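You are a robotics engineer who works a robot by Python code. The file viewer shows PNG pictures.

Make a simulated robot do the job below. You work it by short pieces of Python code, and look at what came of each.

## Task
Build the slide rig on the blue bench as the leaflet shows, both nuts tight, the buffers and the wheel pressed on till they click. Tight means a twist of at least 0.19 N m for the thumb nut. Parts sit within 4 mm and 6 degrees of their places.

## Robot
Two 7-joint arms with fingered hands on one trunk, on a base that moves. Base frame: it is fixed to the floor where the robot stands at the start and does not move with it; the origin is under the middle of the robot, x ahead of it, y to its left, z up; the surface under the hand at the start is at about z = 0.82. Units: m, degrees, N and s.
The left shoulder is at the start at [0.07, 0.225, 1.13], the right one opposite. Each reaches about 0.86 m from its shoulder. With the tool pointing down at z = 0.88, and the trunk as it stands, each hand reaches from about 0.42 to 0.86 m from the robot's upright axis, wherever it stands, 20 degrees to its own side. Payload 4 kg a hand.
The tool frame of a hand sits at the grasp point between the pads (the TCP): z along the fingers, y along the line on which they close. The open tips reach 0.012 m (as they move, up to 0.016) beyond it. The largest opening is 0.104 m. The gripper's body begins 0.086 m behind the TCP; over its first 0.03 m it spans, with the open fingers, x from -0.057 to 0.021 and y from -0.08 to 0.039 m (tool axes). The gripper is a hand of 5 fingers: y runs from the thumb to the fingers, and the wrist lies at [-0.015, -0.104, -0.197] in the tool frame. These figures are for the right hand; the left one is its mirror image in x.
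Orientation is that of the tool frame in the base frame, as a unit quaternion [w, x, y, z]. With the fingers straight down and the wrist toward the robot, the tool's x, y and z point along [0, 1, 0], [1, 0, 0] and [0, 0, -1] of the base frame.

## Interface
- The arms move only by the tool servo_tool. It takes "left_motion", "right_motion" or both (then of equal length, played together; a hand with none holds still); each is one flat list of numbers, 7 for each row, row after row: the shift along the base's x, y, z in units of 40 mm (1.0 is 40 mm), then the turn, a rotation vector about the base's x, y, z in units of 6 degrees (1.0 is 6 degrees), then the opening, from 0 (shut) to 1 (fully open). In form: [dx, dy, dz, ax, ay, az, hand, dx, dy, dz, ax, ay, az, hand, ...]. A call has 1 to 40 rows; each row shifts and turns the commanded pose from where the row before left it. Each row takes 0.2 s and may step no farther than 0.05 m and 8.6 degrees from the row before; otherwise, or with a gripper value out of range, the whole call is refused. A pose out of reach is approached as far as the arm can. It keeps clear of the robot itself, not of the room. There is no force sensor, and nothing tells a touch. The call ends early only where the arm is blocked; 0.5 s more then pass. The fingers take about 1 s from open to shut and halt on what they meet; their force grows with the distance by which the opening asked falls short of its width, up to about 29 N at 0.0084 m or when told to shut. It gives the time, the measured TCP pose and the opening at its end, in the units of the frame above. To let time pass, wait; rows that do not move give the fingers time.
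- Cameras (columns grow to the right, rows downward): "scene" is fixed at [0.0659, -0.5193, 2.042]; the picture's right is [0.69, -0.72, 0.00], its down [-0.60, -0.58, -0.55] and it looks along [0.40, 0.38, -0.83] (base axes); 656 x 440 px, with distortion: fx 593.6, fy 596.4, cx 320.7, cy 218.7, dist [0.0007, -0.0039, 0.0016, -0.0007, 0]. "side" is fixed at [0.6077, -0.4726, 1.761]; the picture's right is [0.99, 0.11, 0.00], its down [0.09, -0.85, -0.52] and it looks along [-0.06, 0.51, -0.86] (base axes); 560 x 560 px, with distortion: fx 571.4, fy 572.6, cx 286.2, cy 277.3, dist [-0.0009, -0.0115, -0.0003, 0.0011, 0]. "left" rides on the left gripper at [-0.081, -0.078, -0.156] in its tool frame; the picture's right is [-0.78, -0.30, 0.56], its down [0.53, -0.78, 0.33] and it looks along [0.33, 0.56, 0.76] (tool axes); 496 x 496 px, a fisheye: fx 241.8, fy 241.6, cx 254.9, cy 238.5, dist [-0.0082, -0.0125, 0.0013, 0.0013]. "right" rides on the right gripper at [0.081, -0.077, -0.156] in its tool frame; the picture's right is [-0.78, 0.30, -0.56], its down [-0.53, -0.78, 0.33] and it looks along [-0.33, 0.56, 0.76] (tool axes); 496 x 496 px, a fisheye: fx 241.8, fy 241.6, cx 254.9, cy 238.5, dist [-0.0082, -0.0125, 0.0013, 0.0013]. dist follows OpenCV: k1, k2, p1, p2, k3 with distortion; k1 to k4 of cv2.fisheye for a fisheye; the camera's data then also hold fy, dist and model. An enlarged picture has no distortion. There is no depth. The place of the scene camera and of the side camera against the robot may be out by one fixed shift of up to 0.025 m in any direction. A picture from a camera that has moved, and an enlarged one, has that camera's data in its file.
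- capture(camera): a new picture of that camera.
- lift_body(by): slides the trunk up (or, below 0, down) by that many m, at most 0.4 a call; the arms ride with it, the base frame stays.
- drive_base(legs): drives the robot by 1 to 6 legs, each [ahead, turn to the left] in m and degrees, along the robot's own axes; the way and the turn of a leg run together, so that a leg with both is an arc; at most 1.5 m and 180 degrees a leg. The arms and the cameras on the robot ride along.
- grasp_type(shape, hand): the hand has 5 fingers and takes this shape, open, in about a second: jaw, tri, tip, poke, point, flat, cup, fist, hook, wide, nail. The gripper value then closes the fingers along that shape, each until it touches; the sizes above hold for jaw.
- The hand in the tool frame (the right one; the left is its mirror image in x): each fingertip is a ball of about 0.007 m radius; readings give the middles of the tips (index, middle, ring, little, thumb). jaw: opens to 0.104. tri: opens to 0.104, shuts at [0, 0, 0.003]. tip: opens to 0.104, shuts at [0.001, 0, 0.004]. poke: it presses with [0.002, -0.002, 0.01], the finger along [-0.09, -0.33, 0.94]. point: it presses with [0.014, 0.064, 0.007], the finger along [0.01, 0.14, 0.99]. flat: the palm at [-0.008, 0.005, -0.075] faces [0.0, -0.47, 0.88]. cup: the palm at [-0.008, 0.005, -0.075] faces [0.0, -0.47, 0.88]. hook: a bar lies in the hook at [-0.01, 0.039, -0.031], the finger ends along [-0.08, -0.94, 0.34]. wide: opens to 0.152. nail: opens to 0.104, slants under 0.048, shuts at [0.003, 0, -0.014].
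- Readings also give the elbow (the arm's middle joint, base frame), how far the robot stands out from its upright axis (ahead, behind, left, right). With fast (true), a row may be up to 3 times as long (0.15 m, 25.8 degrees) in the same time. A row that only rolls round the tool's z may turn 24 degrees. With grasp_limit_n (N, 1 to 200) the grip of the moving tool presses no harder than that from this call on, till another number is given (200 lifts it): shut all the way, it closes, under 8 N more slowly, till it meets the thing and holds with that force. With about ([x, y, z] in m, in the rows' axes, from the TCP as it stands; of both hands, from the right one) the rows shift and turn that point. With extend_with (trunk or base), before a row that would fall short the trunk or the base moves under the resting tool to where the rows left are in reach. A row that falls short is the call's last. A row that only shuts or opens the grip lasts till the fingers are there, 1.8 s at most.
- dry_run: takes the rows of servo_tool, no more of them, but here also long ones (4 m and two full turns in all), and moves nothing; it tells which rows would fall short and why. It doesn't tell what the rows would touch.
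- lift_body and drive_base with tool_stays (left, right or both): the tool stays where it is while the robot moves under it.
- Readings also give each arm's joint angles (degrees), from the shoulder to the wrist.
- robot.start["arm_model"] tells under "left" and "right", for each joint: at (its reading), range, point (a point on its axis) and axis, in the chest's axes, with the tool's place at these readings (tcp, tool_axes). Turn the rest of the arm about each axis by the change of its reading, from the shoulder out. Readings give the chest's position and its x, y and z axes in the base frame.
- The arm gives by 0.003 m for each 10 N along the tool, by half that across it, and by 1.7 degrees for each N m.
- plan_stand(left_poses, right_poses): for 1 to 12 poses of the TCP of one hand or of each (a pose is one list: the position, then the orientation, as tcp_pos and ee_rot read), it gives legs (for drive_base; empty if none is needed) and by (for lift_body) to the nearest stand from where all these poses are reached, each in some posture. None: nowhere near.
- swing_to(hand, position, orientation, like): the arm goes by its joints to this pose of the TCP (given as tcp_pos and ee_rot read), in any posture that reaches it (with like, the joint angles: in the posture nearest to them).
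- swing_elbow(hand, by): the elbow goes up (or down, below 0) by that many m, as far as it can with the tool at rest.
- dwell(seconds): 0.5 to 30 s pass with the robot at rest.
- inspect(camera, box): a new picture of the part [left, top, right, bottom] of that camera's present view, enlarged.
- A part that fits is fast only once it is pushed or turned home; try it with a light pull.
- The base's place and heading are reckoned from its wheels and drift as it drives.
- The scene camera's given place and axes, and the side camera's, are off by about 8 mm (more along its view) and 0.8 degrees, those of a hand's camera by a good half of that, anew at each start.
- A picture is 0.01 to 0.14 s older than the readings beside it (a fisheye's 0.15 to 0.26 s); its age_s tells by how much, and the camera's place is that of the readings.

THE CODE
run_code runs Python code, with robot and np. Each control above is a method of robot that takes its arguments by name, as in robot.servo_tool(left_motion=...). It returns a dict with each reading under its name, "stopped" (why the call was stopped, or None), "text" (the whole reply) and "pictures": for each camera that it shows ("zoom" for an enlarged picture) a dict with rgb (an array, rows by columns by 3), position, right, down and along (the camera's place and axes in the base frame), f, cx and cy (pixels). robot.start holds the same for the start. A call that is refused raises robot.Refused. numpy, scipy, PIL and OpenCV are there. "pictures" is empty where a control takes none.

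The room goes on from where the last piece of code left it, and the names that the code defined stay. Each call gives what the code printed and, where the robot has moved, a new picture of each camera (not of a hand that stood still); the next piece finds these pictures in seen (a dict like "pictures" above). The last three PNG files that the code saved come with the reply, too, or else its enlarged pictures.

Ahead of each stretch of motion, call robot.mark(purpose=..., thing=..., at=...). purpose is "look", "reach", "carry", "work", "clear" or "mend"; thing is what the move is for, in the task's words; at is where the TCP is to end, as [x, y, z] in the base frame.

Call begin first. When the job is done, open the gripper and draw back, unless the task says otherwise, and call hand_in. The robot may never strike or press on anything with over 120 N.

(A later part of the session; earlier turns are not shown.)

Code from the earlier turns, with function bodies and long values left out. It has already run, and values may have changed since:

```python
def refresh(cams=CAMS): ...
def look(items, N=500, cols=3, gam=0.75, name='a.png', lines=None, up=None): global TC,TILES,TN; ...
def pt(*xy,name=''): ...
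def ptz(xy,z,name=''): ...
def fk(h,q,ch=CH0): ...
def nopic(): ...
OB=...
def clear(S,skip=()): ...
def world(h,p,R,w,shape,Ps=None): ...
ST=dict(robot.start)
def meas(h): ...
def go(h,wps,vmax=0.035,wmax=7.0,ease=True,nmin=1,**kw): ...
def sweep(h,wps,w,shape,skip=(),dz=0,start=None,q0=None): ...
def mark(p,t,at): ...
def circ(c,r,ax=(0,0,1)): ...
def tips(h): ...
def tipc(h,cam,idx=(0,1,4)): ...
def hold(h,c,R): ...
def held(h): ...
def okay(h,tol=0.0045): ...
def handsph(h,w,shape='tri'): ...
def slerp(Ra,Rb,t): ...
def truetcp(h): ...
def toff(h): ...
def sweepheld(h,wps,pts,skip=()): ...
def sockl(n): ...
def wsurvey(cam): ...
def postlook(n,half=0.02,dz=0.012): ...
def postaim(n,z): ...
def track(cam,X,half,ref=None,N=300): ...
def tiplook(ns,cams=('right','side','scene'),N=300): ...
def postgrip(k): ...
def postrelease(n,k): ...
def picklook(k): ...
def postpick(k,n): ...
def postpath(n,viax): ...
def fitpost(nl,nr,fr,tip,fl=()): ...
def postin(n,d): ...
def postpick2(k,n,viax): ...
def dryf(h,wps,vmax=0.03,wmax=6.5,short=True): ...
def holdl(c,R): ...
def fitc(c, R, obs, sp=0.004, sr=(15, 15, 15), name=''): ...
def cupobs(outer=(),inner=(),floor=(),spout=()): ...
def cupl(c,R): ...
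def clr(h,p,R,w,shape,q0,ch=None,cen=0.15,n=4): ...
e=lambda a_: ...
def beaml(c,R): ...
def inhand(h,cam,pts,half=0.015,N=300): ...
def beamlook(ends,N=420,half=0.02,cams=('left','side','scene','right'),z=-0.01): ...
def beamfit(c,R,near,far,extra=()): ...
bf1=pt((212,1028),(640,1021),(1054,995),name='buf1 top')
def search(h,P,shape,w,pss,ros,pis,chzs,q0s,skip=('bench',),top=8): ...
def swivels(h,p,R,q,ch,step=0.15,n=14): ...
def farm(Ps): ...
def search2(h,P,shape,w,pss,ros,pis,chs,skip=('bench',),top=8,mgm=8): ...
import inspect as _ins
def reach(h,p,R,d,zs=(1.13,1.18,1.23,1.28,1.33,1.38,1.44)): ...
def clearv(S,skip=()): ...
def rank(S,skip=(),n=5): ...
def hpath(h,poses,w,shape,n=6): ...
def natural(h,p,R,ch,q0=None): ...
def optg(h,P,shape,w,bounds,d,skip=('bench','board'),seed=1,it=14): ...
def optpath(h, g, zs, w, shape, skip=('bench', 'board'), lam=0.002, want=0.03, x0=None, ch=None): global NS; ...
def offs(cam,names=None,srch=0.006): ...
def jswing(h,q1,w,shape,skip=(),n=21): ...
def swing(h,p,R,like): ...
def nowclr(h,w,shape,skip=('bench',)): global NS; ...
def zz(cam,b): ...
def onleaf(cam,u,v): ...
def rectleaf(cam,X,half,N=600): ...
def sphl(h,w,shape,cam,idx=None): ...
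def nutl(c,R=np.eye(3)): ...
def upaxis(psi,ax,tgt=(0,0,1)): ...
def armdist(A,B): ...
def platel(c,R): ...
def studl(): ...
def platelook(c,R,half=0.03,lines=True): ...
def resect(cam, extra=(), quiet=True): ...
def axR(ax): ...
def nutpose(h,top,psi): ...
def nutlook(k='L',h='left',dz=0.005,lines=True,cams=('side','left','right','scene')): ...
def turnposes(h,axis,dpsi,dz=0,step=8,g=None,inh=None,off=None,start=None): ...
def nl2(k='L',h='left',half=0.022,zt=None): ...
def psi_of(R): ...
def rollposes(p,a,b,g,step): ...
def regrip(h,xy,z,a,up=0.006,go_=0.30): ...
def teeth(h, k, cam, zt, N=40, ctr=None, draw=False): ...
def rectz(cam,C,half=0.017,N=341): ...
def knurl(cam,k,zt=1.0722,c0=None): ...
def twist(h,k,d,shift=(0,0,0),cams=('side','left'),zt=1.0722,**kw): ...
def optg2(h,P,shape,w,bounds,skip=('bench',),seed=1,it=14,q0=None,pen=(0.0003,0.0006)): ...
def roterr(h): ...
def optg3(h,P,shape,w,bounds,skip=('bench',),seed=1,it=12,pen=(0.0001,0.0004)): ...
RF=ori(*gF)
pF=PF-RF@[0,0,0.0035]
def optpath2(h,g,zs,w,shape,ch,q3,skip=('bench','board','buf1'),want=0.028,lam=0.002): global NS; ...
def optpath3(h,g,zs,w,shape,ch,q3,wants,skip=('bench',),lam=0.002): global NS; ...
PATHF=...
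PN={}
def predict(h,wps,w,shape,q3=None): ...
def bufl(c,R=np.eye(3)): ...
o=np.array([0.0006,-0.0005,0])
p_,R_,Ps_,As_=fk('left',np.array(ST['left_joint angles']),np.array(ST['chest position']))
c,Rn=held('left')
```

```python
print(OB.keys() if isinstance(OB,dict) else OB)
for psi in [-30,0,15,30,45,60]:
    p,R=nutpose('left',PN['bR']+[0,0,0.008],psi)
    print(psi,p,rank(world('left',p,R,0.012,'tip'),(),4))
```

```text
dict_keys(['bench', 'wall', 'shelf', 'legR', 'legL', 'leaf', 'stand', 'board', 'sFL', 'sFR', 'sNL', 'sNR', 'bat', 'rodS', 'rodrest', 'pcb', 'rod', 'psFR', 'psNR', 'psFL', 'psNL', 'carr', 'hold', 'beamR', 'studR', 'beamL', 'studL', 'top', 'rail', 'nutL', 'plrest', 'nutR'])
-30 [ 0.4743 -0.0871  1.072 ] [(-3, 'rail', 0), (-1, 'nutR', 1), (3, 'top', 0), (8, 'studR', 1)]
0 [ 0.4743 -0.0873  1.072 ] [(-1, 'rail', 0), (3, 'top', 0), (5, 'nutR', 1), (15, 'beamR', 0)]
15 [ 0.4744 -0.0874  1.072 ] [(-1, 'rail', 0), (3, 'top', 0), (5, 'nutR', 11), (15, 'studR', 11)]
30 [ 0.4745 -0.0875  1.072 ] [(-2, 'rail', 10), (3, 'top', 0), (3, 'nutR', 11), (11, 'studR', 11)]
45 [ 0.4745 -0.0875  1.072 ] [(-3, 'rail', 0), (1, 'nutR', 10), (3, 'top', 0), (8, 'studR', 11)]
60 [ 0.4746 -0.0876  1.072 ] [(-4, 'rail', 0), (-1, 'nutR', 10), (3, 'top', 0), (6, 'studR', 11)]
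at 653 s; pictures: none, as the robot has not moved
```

```python
print([k for k in ST.keys()])
print(handsph('left',0.012,'tip').round(4))
p,R=meas('left');print((np.array(tips('left'))-p)@R)
print(OB['rail'],OB['nutR'])
```

```text
['stopped', 'text', 'time', 'left_tcp_pos', 'left_ee_rot', 'left_grip_width', 'left_shape', 'left_fingertips', 'left_joint angles', 'left_elbow', 'right_tcp_pos', 'right_ee_rot', 'right_grip_width', 'right_shape', 'right_fingertips', 'right_joint angles', 'right_elbow', 'trunk travel left (down, up)', 'robot x, y, heading', 'stands out', 'chest position', 'chest axes', 'pictures', 'arm_model', "right joints allow a turn about the tool's z of", "left joints allow a turn about the tool's z of"]
[[-0.004   0.013   0.003   0.0075]
 [-0.004   0.018  -0.012   0.0095]
 [-0.004   0.0284 -0.032   0.0095]
 [-0.004   0.0315 -0.052   0.011 ]
 [ 0.011   0.026  -0.043   0.011 ]
 [ 0.011   0.005  -0.042   0.01  ]
 [ 0.029   0.026  -0.043   0.011 ]
 [ 0.029   0.005  -0.042   0.01  ]
 [ 0.046   0.026  -0.043   0.011 ]
 [ 0.046   0.005  -0.042   0.01  ]
 [-0.     -0.013   0.002   0.0075]
 [-0.     -0.016  -0.015   0.0095]
 [-0.002  -0.0241 -0.035   0.01  ]
 [-0.004  -0.0339 -0.06    0.015 ]
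 [-0.004  -0.04   -0.085   0.018 ]
 [-0.004   0.022  -0.08    0.018 ]
 [-0.004  -0.005  -0.095   0.019 ]
 [-0.004  -0.035  -0.112   0.02  ]
 [ 0.017   0.022  -0.08    0.018 ]
 [ 0.017  -0.005  -0.095   0.019 ]
 [ 0.017  -0.035  -0.112   0.02  ]
 [ 0.04    0.022  -0.08    0.018 ]
 [ 0.04   -0.005  -0.095   0.019 ]
 [ 0.04   -0.035  -0.112   0.02  ]
 [ 0.015  -0.06   -0.138   0.04  ]
 [ 0.015  -0.08   -0.165   0.04  ]
 [ 0.015  -0.104  -0.197   0.044 ]
 [-0.085  -0.085  -0.166   0.024 ]
 [-0.045  -0.085  -0.168   0.014 ]]
[[-0.0016  0.0127  0.0036]
 [ 0.0078 -0.0033 -0.0548]
 [ 0.0252 -0.0057 -0.0614]
 [ 0.0357 -0.0063 -0.0666]
 [-0.0001 -0.0139  0.0037]]
(array([ 0.4767, -0.0047,  1.0616]), array([0.088 , 0.007 , 0.0045]), array([[-0.0256,  0.9997,  0.    ],
       [-0.9997, -0.0256,  0.    ],
       [ 0.    ,  0.    ,  1.    ]])) (array([ 0.4738, -0.1169,  1.0661]), array([0.012, 0.012, 0.009]), array([[1., 0., 0.],
       [0., 1., 0.],
       [0., 0., 1.]]))
at 653 s; pictures: none, as the robot has not moved
```

```python
pH,RH=nutpose('left',PN['bR']+[0,0,0.017+0.006],15)
print(pH)
wps=[(PATHF[5][0],PATHF[5][1],0),((0.627,0.021,1.06),PATHF[6][1],0),((0.605,0.005,1.105),slerp(PATHF[6][1],RH,0.2),0),(pH+[0.015,0.01,0.018],RH,0),(pH,RH,0)]
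sweep('left',wps[:-1],0.012,'tip',skip=('bench',))
sweepheld('left',wps,[(0,0,-0.008,0.012)])
predict('left',wps,0.012,'tip')
dryf('left',wps)
```

```text
[ 0.4744 -0.0874  1.087 ]
sweep left clear (0.0211, 'beamL', 8, 2) margin 9 err 0.0 q [ 107.  -14. -110.  105.   80.  -98.  127.]
held clear (0.0035, 'rail', 0, 38)
[0.627 0.022 0.97 ] [  73.    5. -101.   83.   47. -104.  126.] [(80, 'beamR', 0), (80, 'nutR', 0)]
Traceback (most recent call last):
  File "code300", line 7, in <module>
    predict('left',wps,0.012,'tip')
    ~~~~~~~^^^^^^^^^^^^^^^^^^^^^^^^
  File "code293", line 12, in predict
    q,err,mg,Ps=ik(h,p,R,q,ch,it=25,cen=0);print(p.round(3),q.round(0),rank(farm(Ps),n=2))
                                                 ^^^^^^^
AttributeError: 'tuple' object has no attribute 'round'. Did you mean: 'count'?
at 653 s; pictures: none, as the robot has not moved
```

```python
print([j['range'] for j in robot.start['arm_model']['left']['joints']] if 'joints' in robot.start['arm_model']['left'] else robot.start['arm_model']['left'])
for psi in [-10,0,15,30]:
    pH,RH=nutpose('left',PN['bR']+[0,0,0.017+0.006],psi)
    wps=[(PATHF[5][0],PATHF[5][1],0),(np.array((0.627,0.021,1.06)),PATHF[6][1],0),(np.array((0.605,0.005,1.105)),slerp(PATHF[6][1],RH,0.2),0),(pH+[0.015,0.01,0.018],RH,0),(pH,RH,0)]
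    print(psi,reach('left',pH,RH,0.1107))
    sweep('left',wps[:-1],0.012,'tip',skip=('bench',))
    dryf('left',wps)
```

```text
{'at': [84.12, 33.5, -44.2, 107.91, 59.54, -115.17, 53.01], 'range': [[-66.0, 170.0], [-23.0, 147.0], [-147.0, 147.0], [2.0, 144.0], [-164.0, 164.0], [-115.0, 115.0], [-172.0, 172.0]], 'point': [[0.0698, 0.155, 0.0001], [0.0698, 0.225, 0.0001], [0.1519, 0.2797, -0.0084], [0.3526, 0.3955, -0.0146], [0.389, 0.3308, 0.0541], [0.4267, 0.1784, 0.1948], [0.4598, 0.1784, 0.1509]], 'axis': [[0.0, -1.0, 0.0], [0.1022, 0.0, 0.9948], [-0.8295, -0.5519, 0.0852], [0.3224, -0.5979, -0.7339], [-0.1789, 0.7229, -0.6674], [-0.6378, -0.6017, -0.4808], [-0.602, 0.0, 0.7985]], 'slides': [False, False, False, False, False, False, False], 'tcp': [0.5312, 0.1634, -0.0024], 'tool_axes': [[0.0, 1.0, 0.0], [1.0, 0.0, 0.0002], [0.0002, 0.0, -1.0]]}
-10 [21, 19, 17, 15, 14, 14, 14]
sweep left clear (0.0211, 'beamL', 8, 2) margin 15 err 0.0 q [ 106.   -8. -109.  116.   65.  -91.  111.]
17 every row is in reach
0 [18, 16, 14, 12, 12, 11, 11]
sweep left clear (0.0211, 'beamL', 8, 2) margin 12 err 0.0 q [ 106.  -11. -109.  111.   71.  -94.  118.]
16 every row is in reach
15 [13, 12, 10, 9, 8, 8, 8]
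sweep left clear (0.0211, 'beamL', 8, 2) margin 9 err 0.0 q [ 107.  -14. -110.  105.   80.  -98.  127.]
15 every row is in reach
30 [9, 8, 7, 6, 6, 6, 5]
sweep left clear (0.0211, 'beamL', 8, 2) margin 6 err 0.0 q [ 106.  -17. -110.   97.   88. -101.  135.]
15 every row is in reach
at 653 s; pictures: scene, side
```

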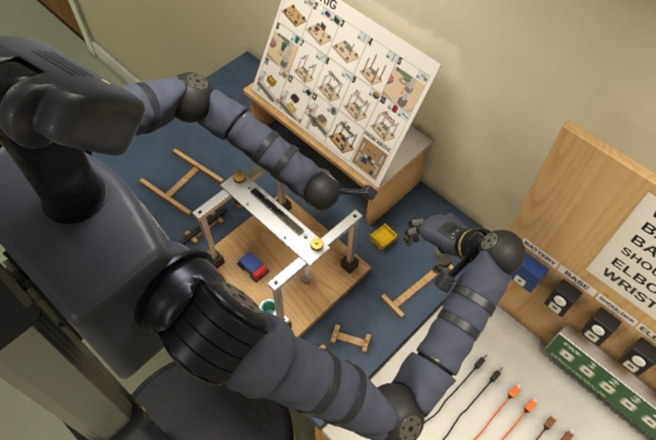

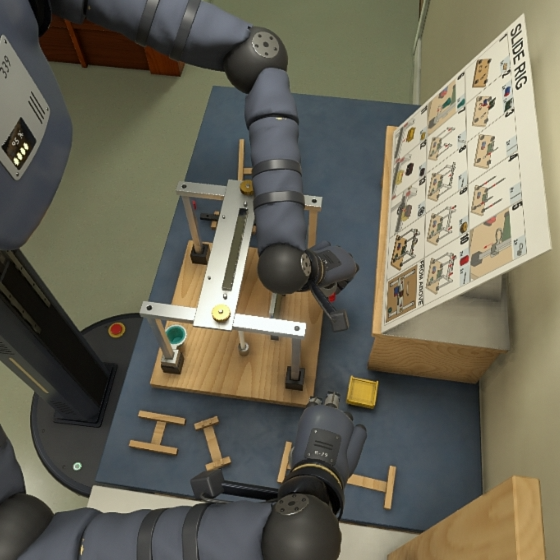

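```python
pH,RH=nutpose('left',PN['bR']+[0,0,0.017+0.006],0)
wps=[(PATHF[5][0],PATHF[5][1],0),(np.array((0.627,0.021,1.06)),PATHF[6][1],0),(np.array((0.605,0.005,1.105)),slerp(PATHF[6][1],RH,0.2),0),(pH+[0.015,0.01,0.018],RH,0),(pH,RH,0)]
mark('carry','buffer',pH)
go('left',wps,vmax=0.025,wmax=6)
refresh()
for c in ['left','right']: resect(c)
toff('left')
c,R=held('left')
look([('left',PN['bR']+[0,0,0.008],0.03),('right',PN['bR']+[0,0,0.008],0.03),('side',PN['bR']+[0,0,0.008],0.03),('scene',PN['bR']+[0,0,0.008],0.03)],N=600,cols=2,lines=bufl(c,R)+circ(PN['bR'],0.0029))
```

```text
t=656.9 left tcp [ 0.4754 -0.0867  1.0879] err mm [1.1 0.6 0.9] rot [-0.   0.2  0.1] w 0.0099 q [  85   -9  -99  110   54 -113  111] chest z 1.3496
left resect n 12 d [ 0.98  0.12 -0.43 -0.11  0.08  0.16] rms 0.03
right resect n 17 d [-1.49  1.28 -0.26  0.02  0.06 -0.07] rms 0.03
left true-cmd [0.4 0.1 0.7] read-cmd [1.1 0.6 0.9]
at 657 s; pictures: scene, left, side, a.png
```

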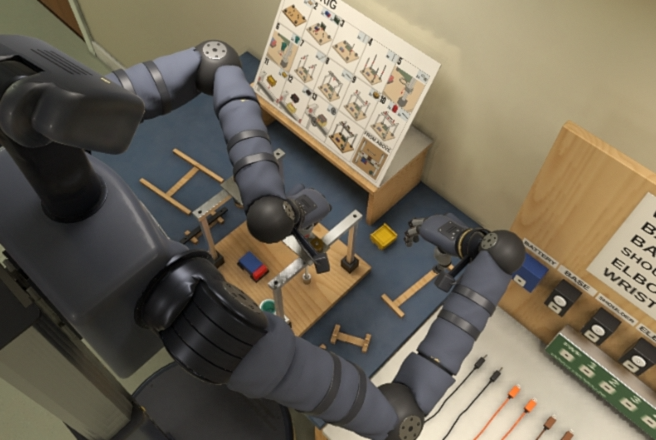

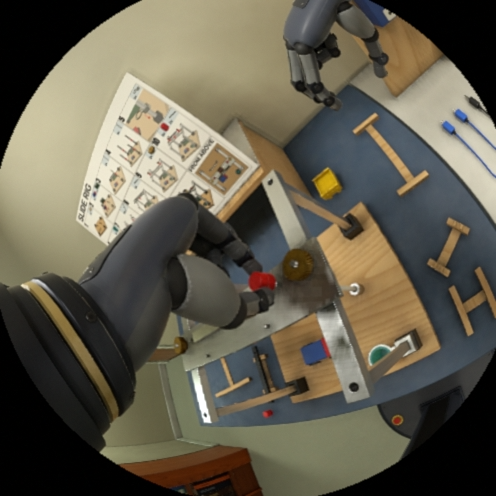

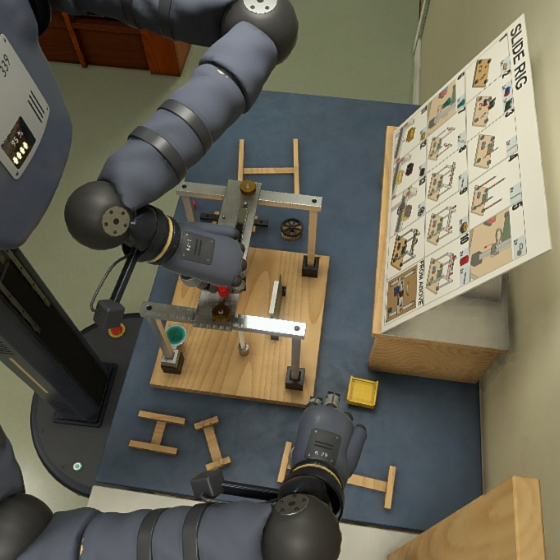

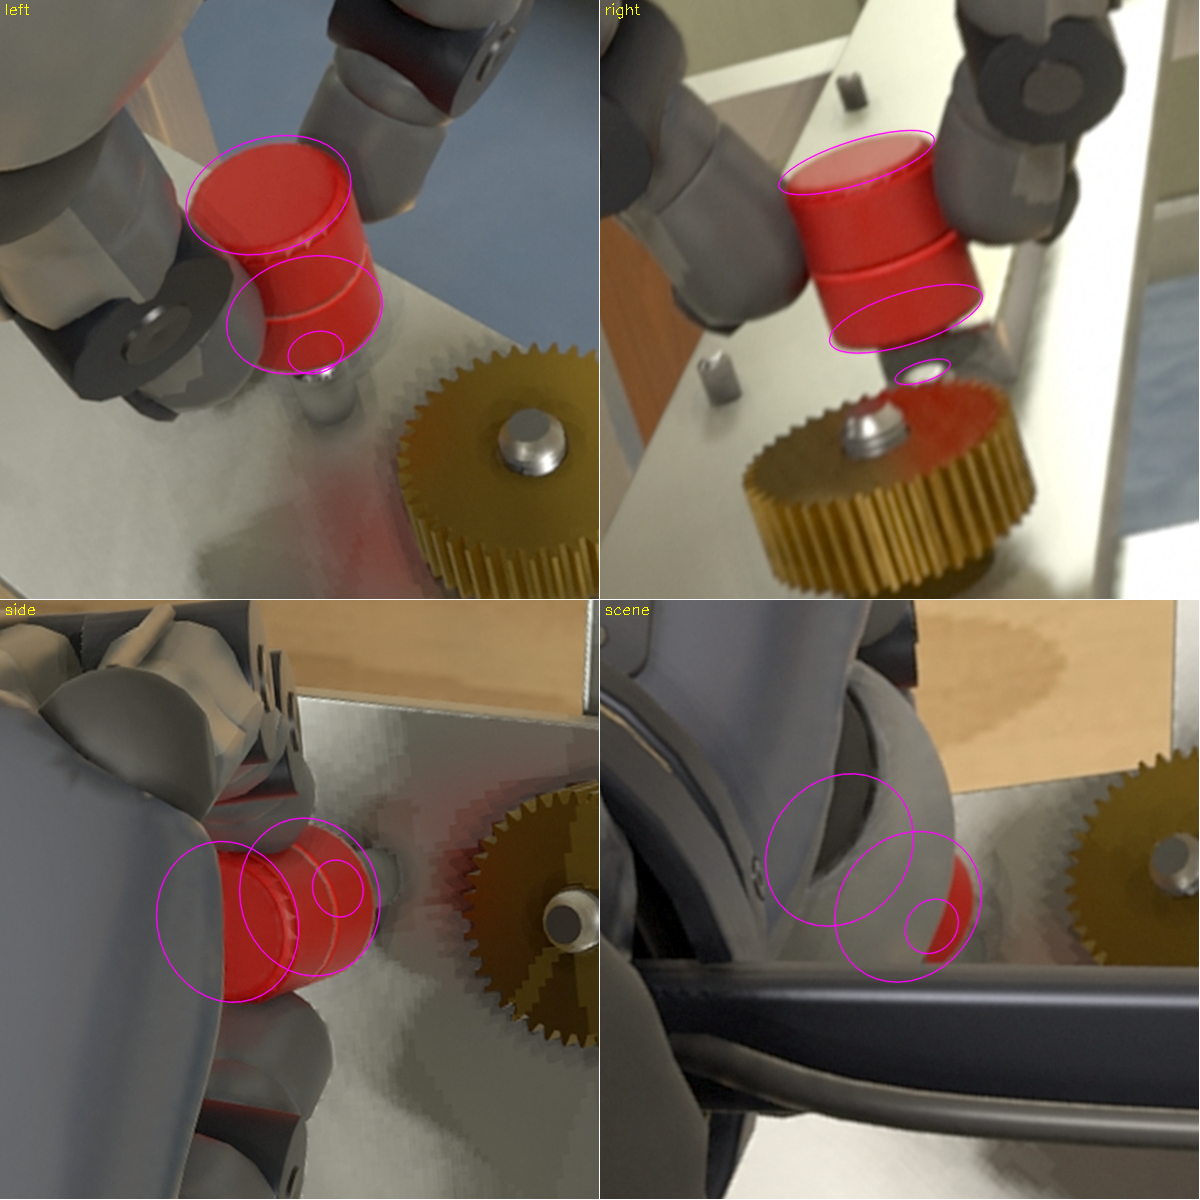

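```python
p1=pH-[0.0002,0,0.0105]
mark('carry','buffer',p1)
go('left',[(p1,RH,0)],vmax=0.004,nmin=3)
refresh()
for c in ['left','right']: resect(c)
toff('left')
c,R=held('left')
look([('left',PN['bR']+[0,0,0.004],0.025),('right',PN['bR']+[0,0,0.004],0.025)],N=600,cols=2,lines=bufl(c,R)+circ(PN['bR']-[0,0,0.009],0.008))
```

```text
t=658.4 left tcp [ 0.4747 -0.0883  1.0784] err mm [ 0.6 -1.   1.9] rot [-0.1  0.4  0.3] w 0.0109 q [  81   -8  -99  109   50 -115  109] chest z 1.3493
left resect n 13 d [ 0.87  0.77 -1.63 -0.14  0.    0.  ] rms 0.04
right resect n 17 d [-1.37  0.81 -0.63  0.03  0.05 -0.06] rms 0.03
left true-cmd [ 0.4 -1.4  1.3] read-cmd [ 0.6 -1.   1.9]
at 658 s; pictures: scene, left, side, a.png
```

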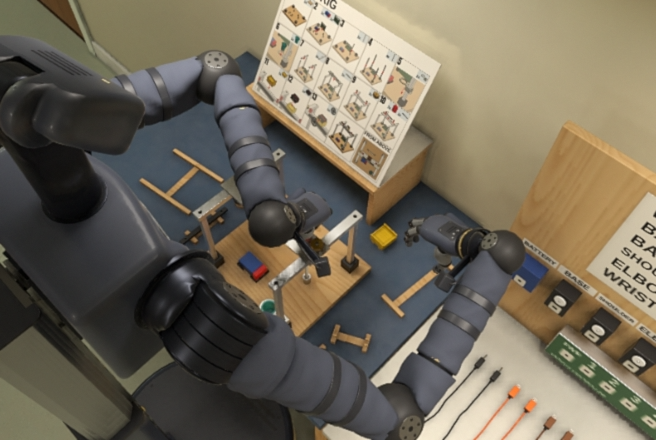

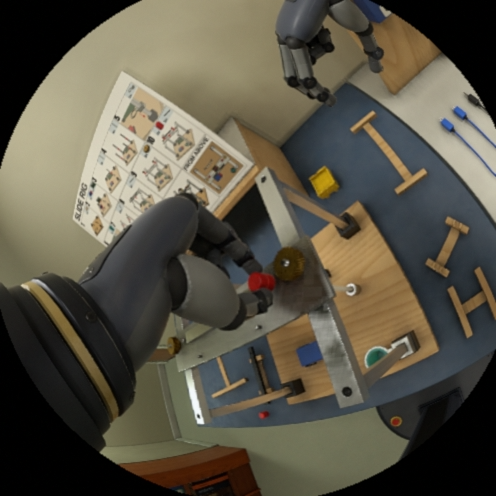

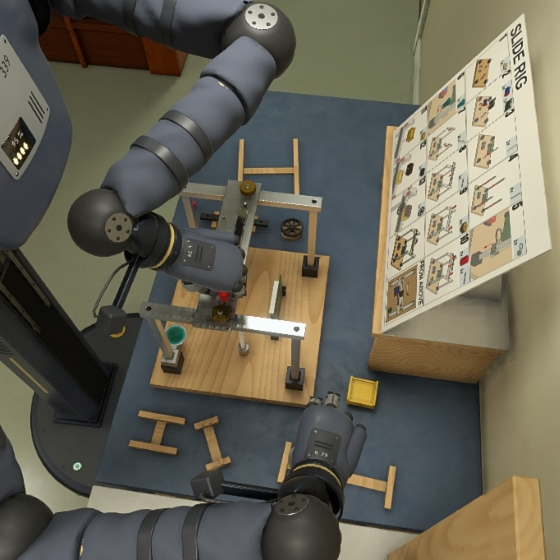

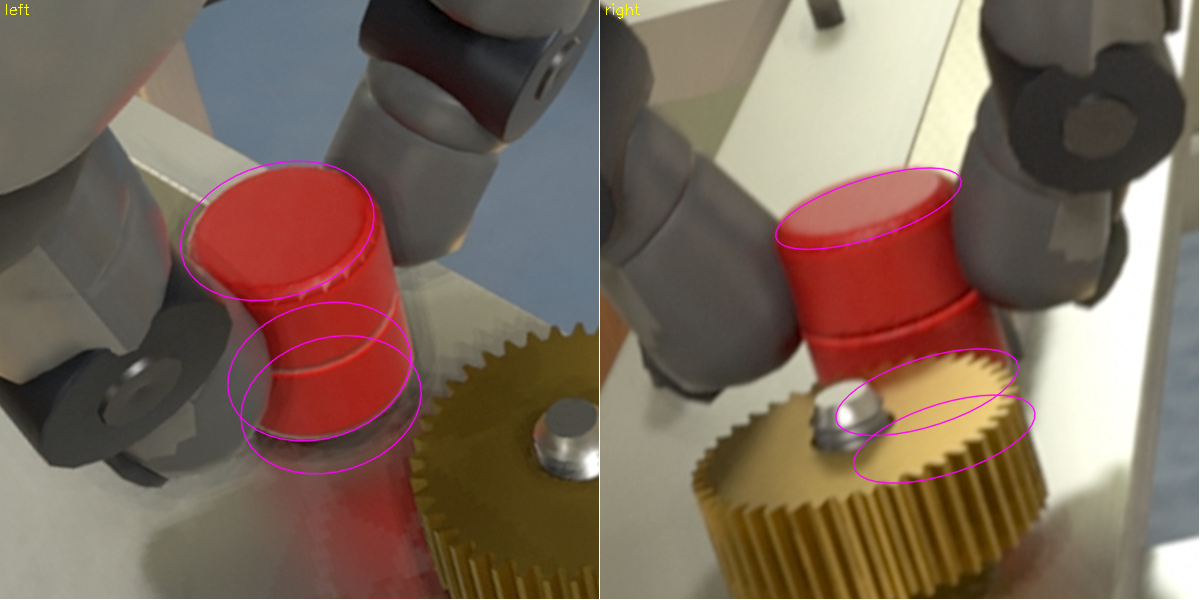

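```python
p2=pH-[0.0002,0,0.015+0.003]
mark('work','buffer',p2)
go('left',[(p1-[0,0,0.002],RH,0),(p2,RH,0)],vmax=0.002,nmin=4,grasp_limit_n=14)
refresh()
for c in ['left','right']: resect(c)
toff('left')
cS=PN['bR']+[0,0,0.008]
look([('left',PN['bR']+[0,0,0.002],0.025),('right',PN['bR']+[0,0,0.002],0.025)],N=600,cols=2,lines=bufl(cS))
```

```text
t=659.8 left tcp [ 0.4754 -0.0877  1.0729] err mm [ 1.3 -0.4  3.9] rot [0.  0.1 0.3] w 0.0094 q [  81   -9 -100  109   50 -114  109] chest z 1.3493
left resect n 13 d [-0.22  0.03 -0.45 -0.09 -0.06  0.11] rms 0.04
right resect n 17 d [-1.14  1.63 -1.4   0.03  0.02  0.  ] rms 0.03
left true-cmd [-0.5 -0.7  2.9] read-cmd [ 1.3 -0.4  3.9]
at 660 s; pictures: scene, left, side, a.png
```

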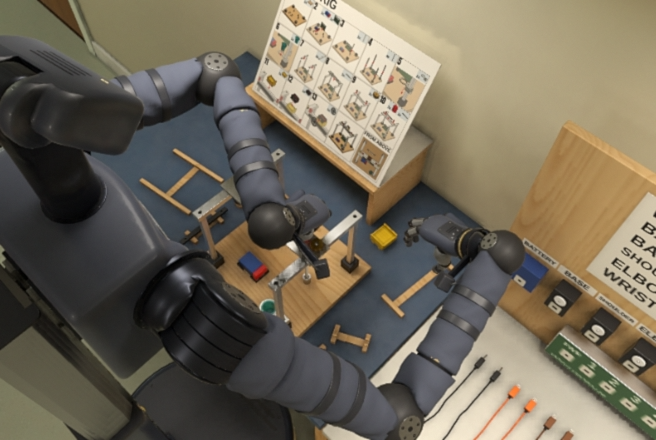

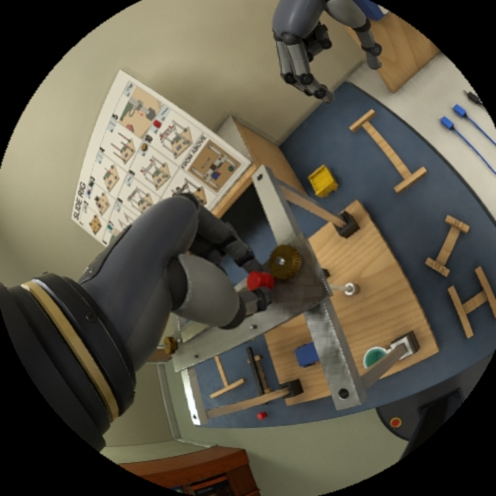

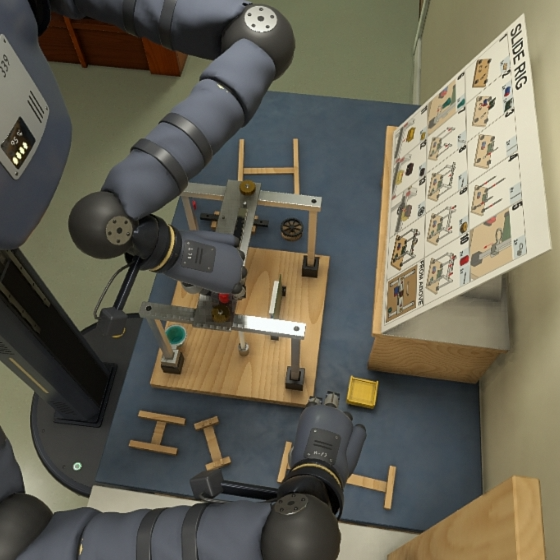

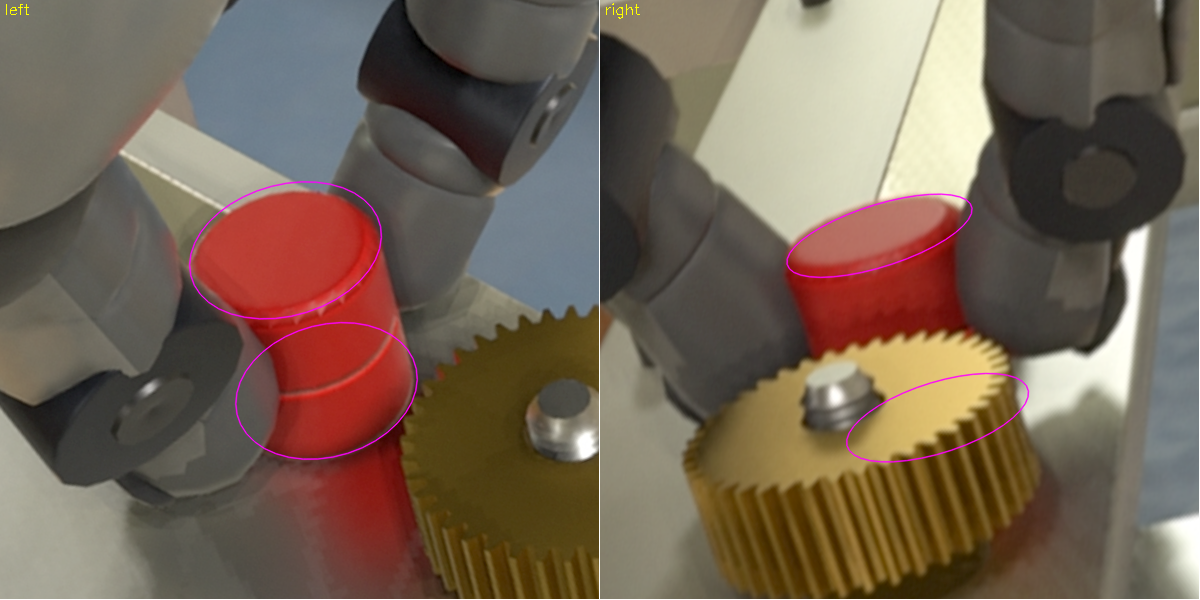

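```python
p3=p2-[0,0,0.003]
mark('work','buffer',p3)
go('left',[(p3,RH,0)],vmax=0.002,nmin=3,grasp_limit_n=18)
refresh()
for c in ['left','right']: resect(c)
toff('left')
look([('left',PN['bR']+[0,0,0.002],0.025),('right',PN['bR']+[0,0,0.002],0.025)],N=600,cols=2,lines=bufl(cS))
```

```text
t=660.6 left tcp [ 0.4737 -0.0881  1.0712] err mm [-0.4 -0.8  5.2] rot [-0.  -0.   0.2] w 0.0099 q [  79   -8  -99  109   48 -115  108] chest z 1.3492
left resect n 13 d [-0.49  0.66 -0.41  0.05  0.01  0.08] rms 0.04
right resect n 17 d [-1.16  1.62 -1.22  0.03  0.01  0.  ] rms 0.03
left true-cmd [-1.2 -0.8  5.4] read-cmd [-0.4 -0.8  5.2]
at 661 s; pictures: scene, side, a.png
```

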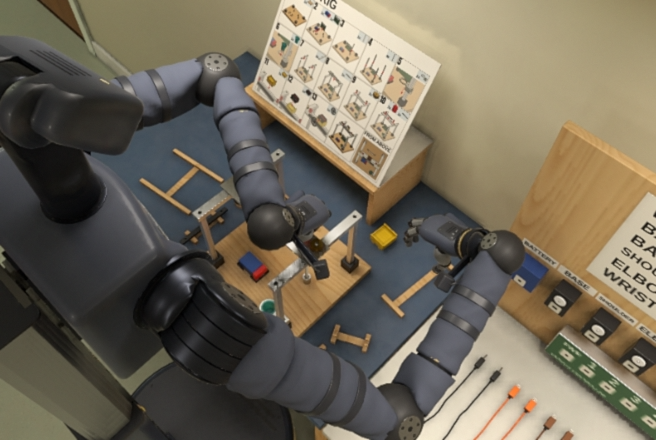

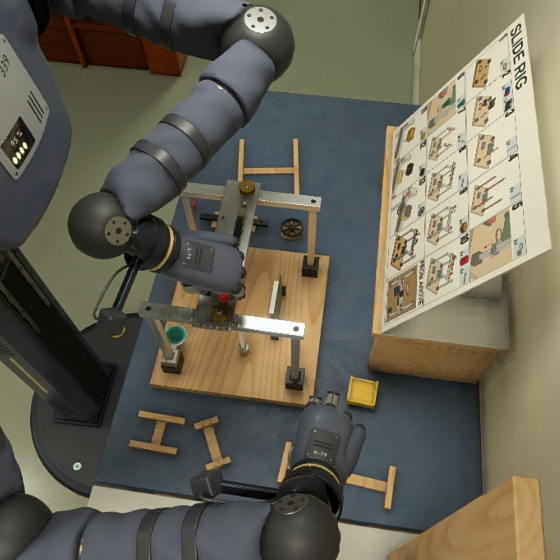

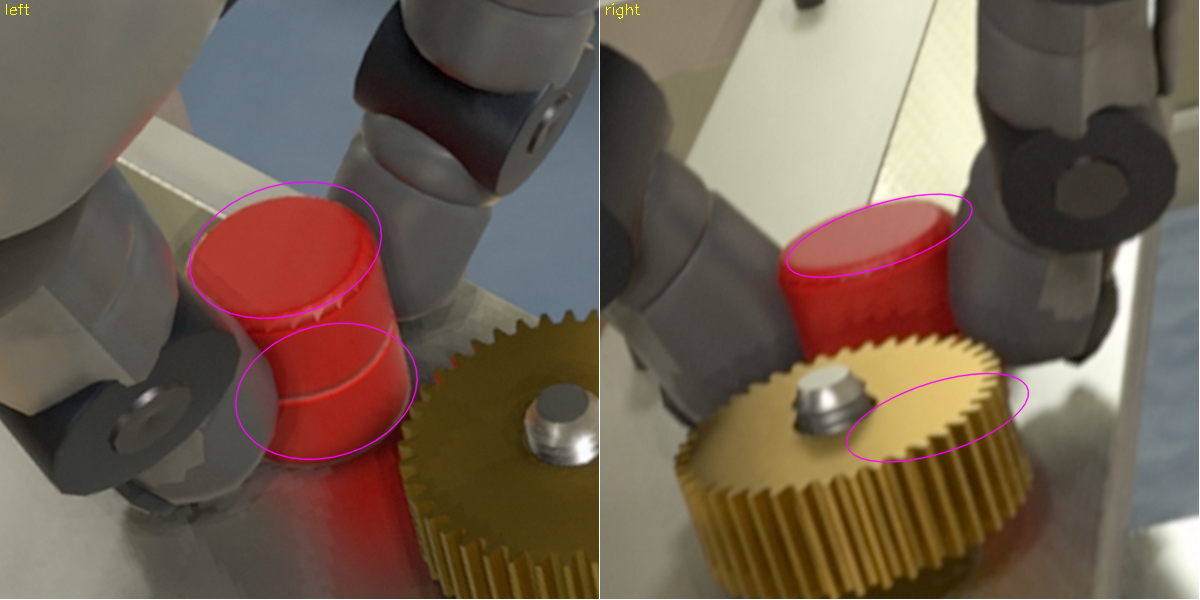

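```python
p4=p3+[0,0,0.005];p5=p3+[0,0,0.0105]
mark('work','buffer',p5)
go('left',[(p4,RH,0)],vmax=0.003,nmin=2,grasp_limit_n=2,quiet=True)
go('left',[(p5,RH,0)],vmax=0.002,nmin=3)
refresh()
for c in ['left','right']: resect(c)
toff('left')
look([('left',PN['bR']+[0,0,0.002],0.025),('right',PN['bR']+[0,0,0.002],0.025),('right',np.array([0.6,-0.118,1.04]),0.025),('side',PN['bR']+[0,0,0.002],0.025)],N=600,cols=2,lines=bufl(cS))
```

```text
t=663.2 left tcp [ 0.4742 -0.088   1.0753] err mm [ 0.1 -0.7 -1.2] rot [0.  0.2 0.1] w 0.0098 q [  80   -8  -98  110   49 -116  108] chest z 1.3474
left resect n 13 d [ 1.54  0.98  0.33 -0.03  0.07 -0.04] rms 0.04
right resect n 17 d [ 0.06  0.76  0.32 -0.02  0.09  0.06] rms 0.04
left true-cmd [-0.1 -0.3 -1.8] read-cmd [ 0.1 -0.7 -1.2]
at 663 s; pictures: scene, left, side, a.png
```

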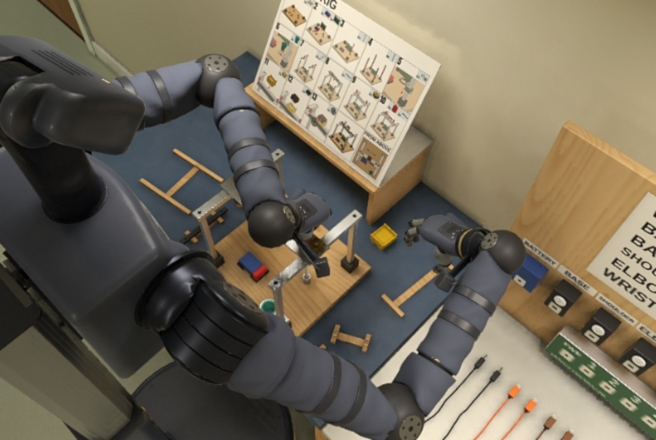

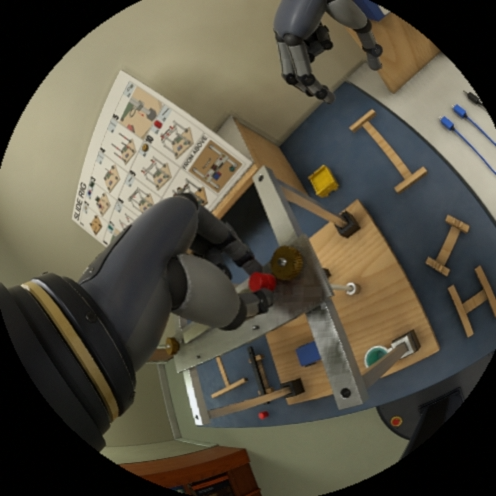

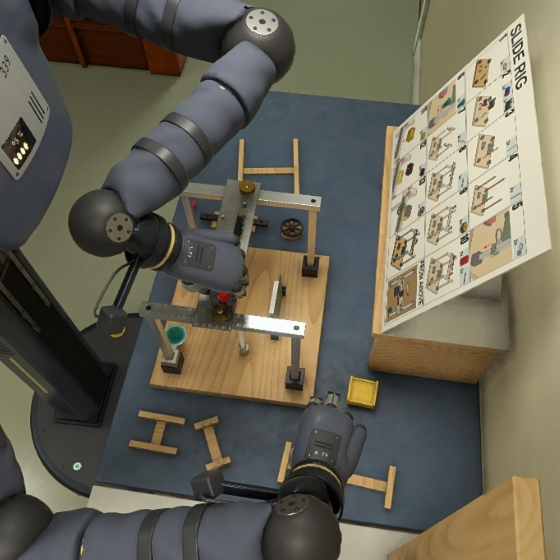

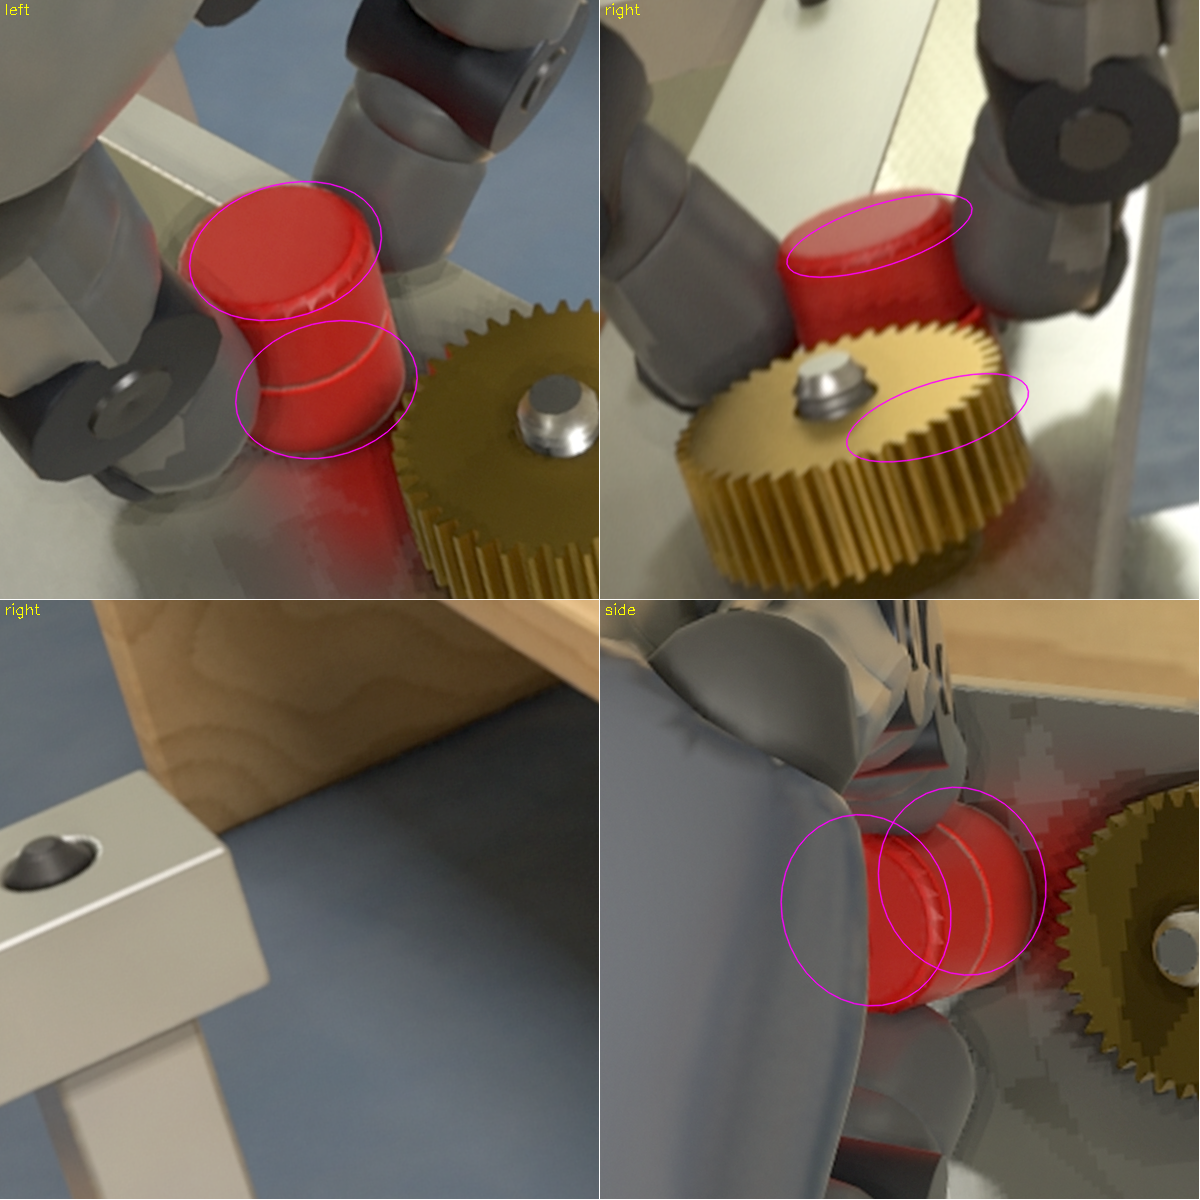

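```python
b2=np.array([0.325,0.246,0.838])
look([(c,b2-[0,0,0.008],0.03) for c in ['left','right','side','scene']],N=500,cols=2,lines=bufl(b2))
```

```text
at 663 s; pictures: a.png
```

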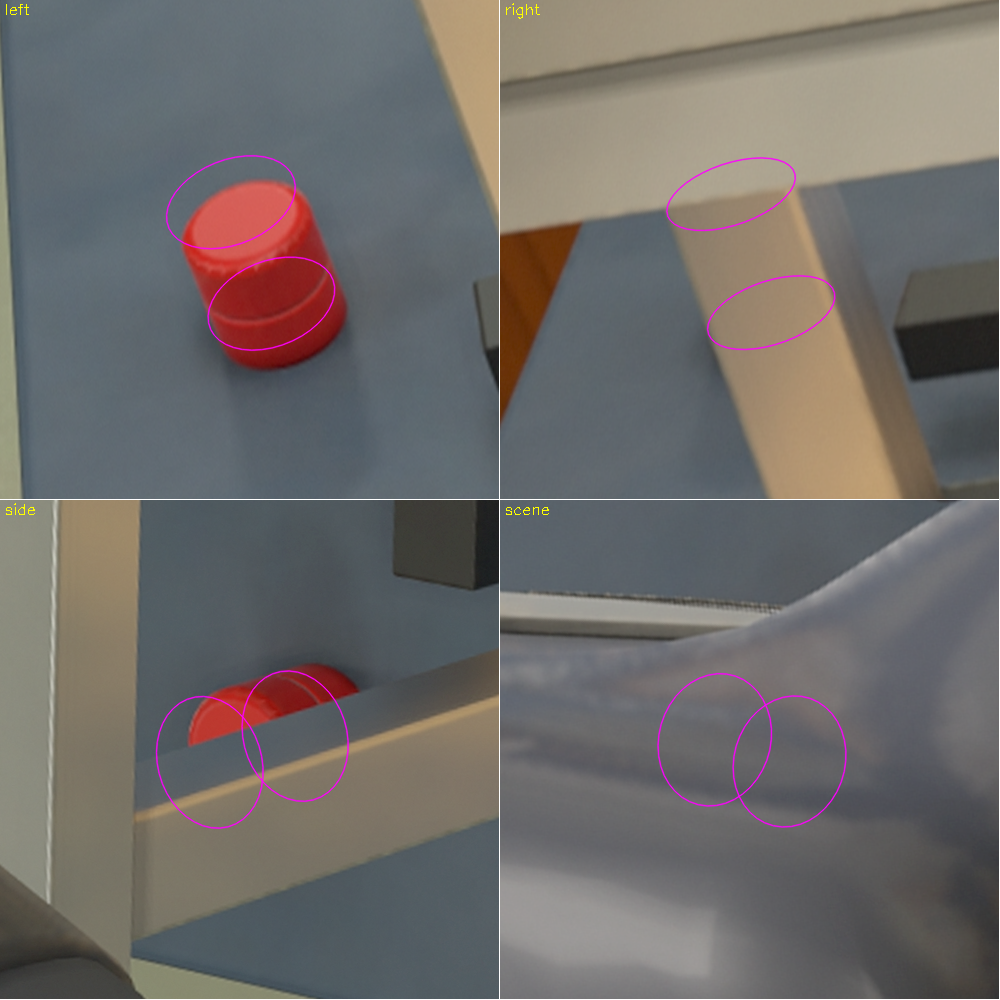

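```python
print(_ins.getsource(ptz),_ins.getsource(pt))
b2=ptz((245,221),0.838) if True else None
print(b2)
rk=np.array([0.42,0.21,0.84])
look([(c,rk,0.09) for c in ['left','right','side','scene']],N=700,cols=2,lines=bufl(b2))
```

```text
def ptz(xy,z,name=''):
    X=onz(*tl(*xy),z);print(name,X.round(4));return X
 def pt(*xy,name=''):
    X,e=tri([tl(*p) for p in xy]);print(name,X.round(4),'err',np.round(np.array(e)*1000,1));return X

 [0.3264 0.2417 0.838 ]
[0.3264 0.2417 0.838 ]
at 663 s; pictures: a.png
```

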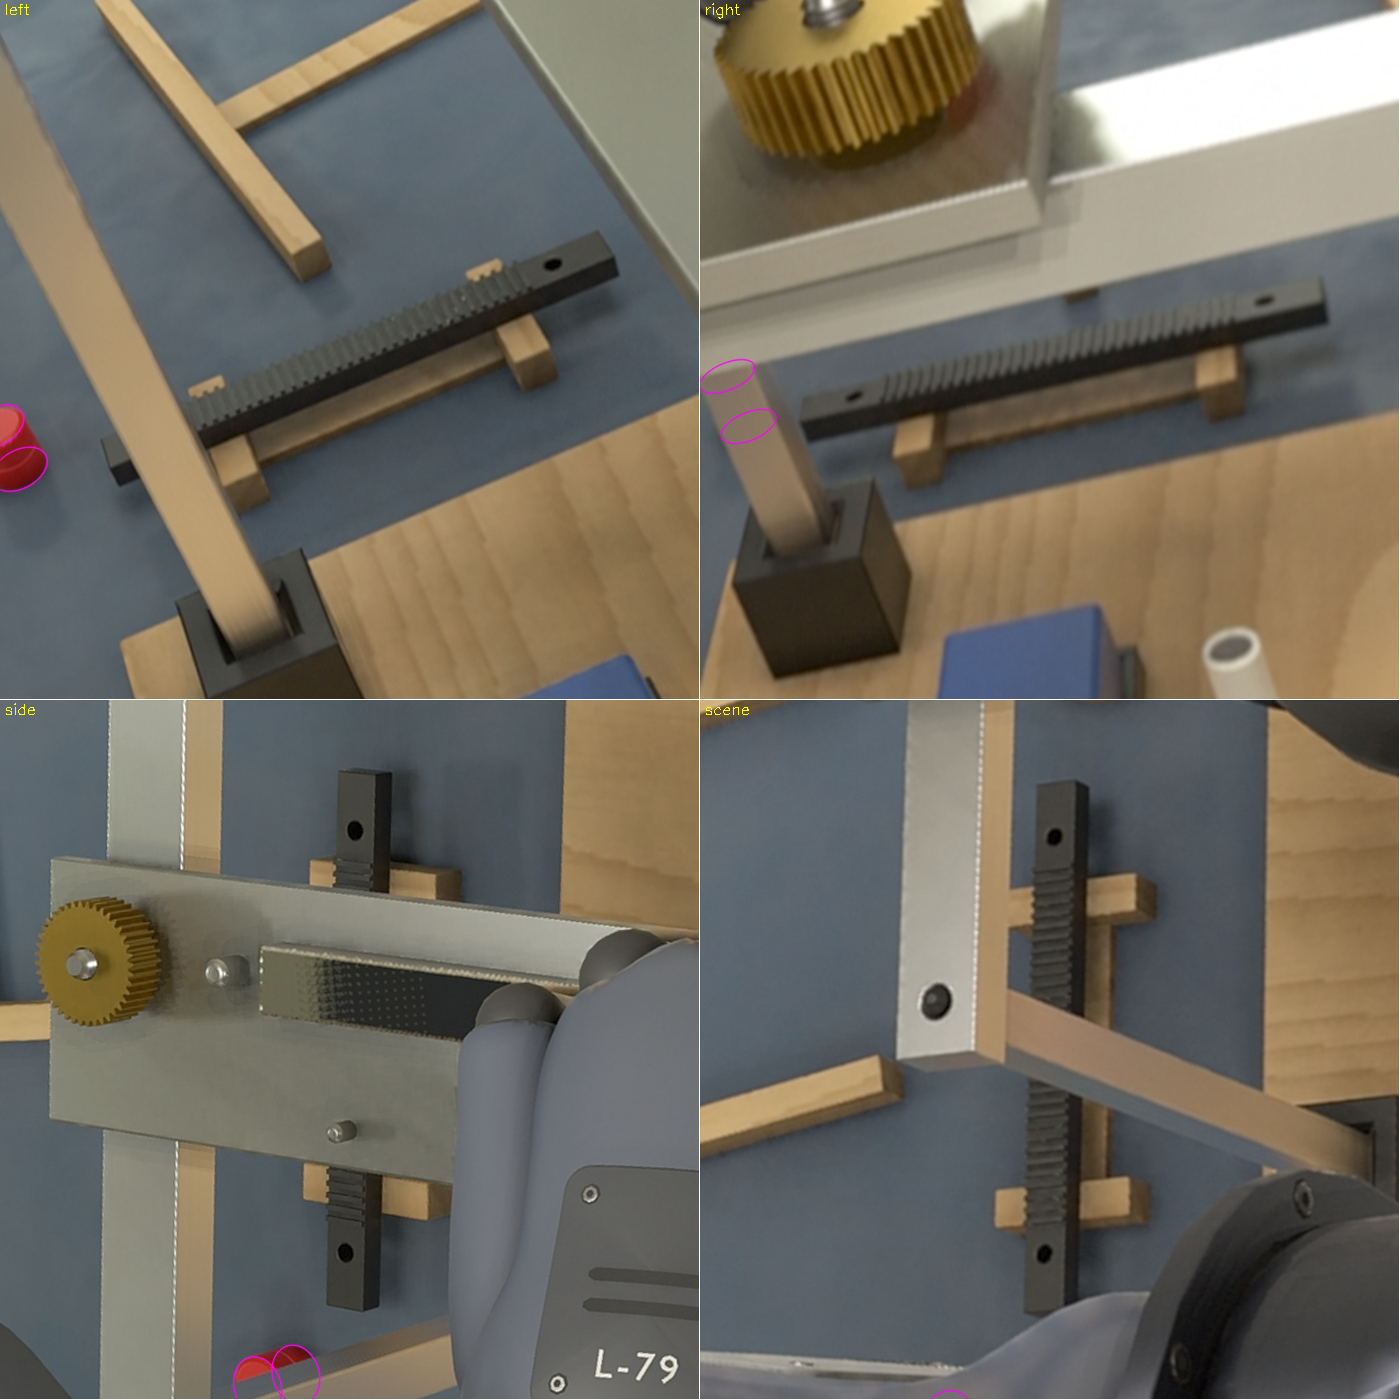

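```python
hF=pt((553,264),(1264,300),(355,830),(1054,836),name='hF')
hN=pt((853,396),(345,1252),(1044,1254),name='hN')
print(np.linalg.norm(hF-hN),np.linalg.norm(PN['rL']-PN['rR']))
look([(c,X,0.022) for X in (hF,hN) for c in ['left','right','side']],N=460,cols=3)
```

```text
hF [0.4768 0.2084 0.84  ] err [0.1 0.2 0.1 0.2]
hN [0.3664 0.2118 0.8396] err [0.2 0.1 0.1]
0.11045418536452592 0.11032690687976428
at 663 s; pictures: a.png
```

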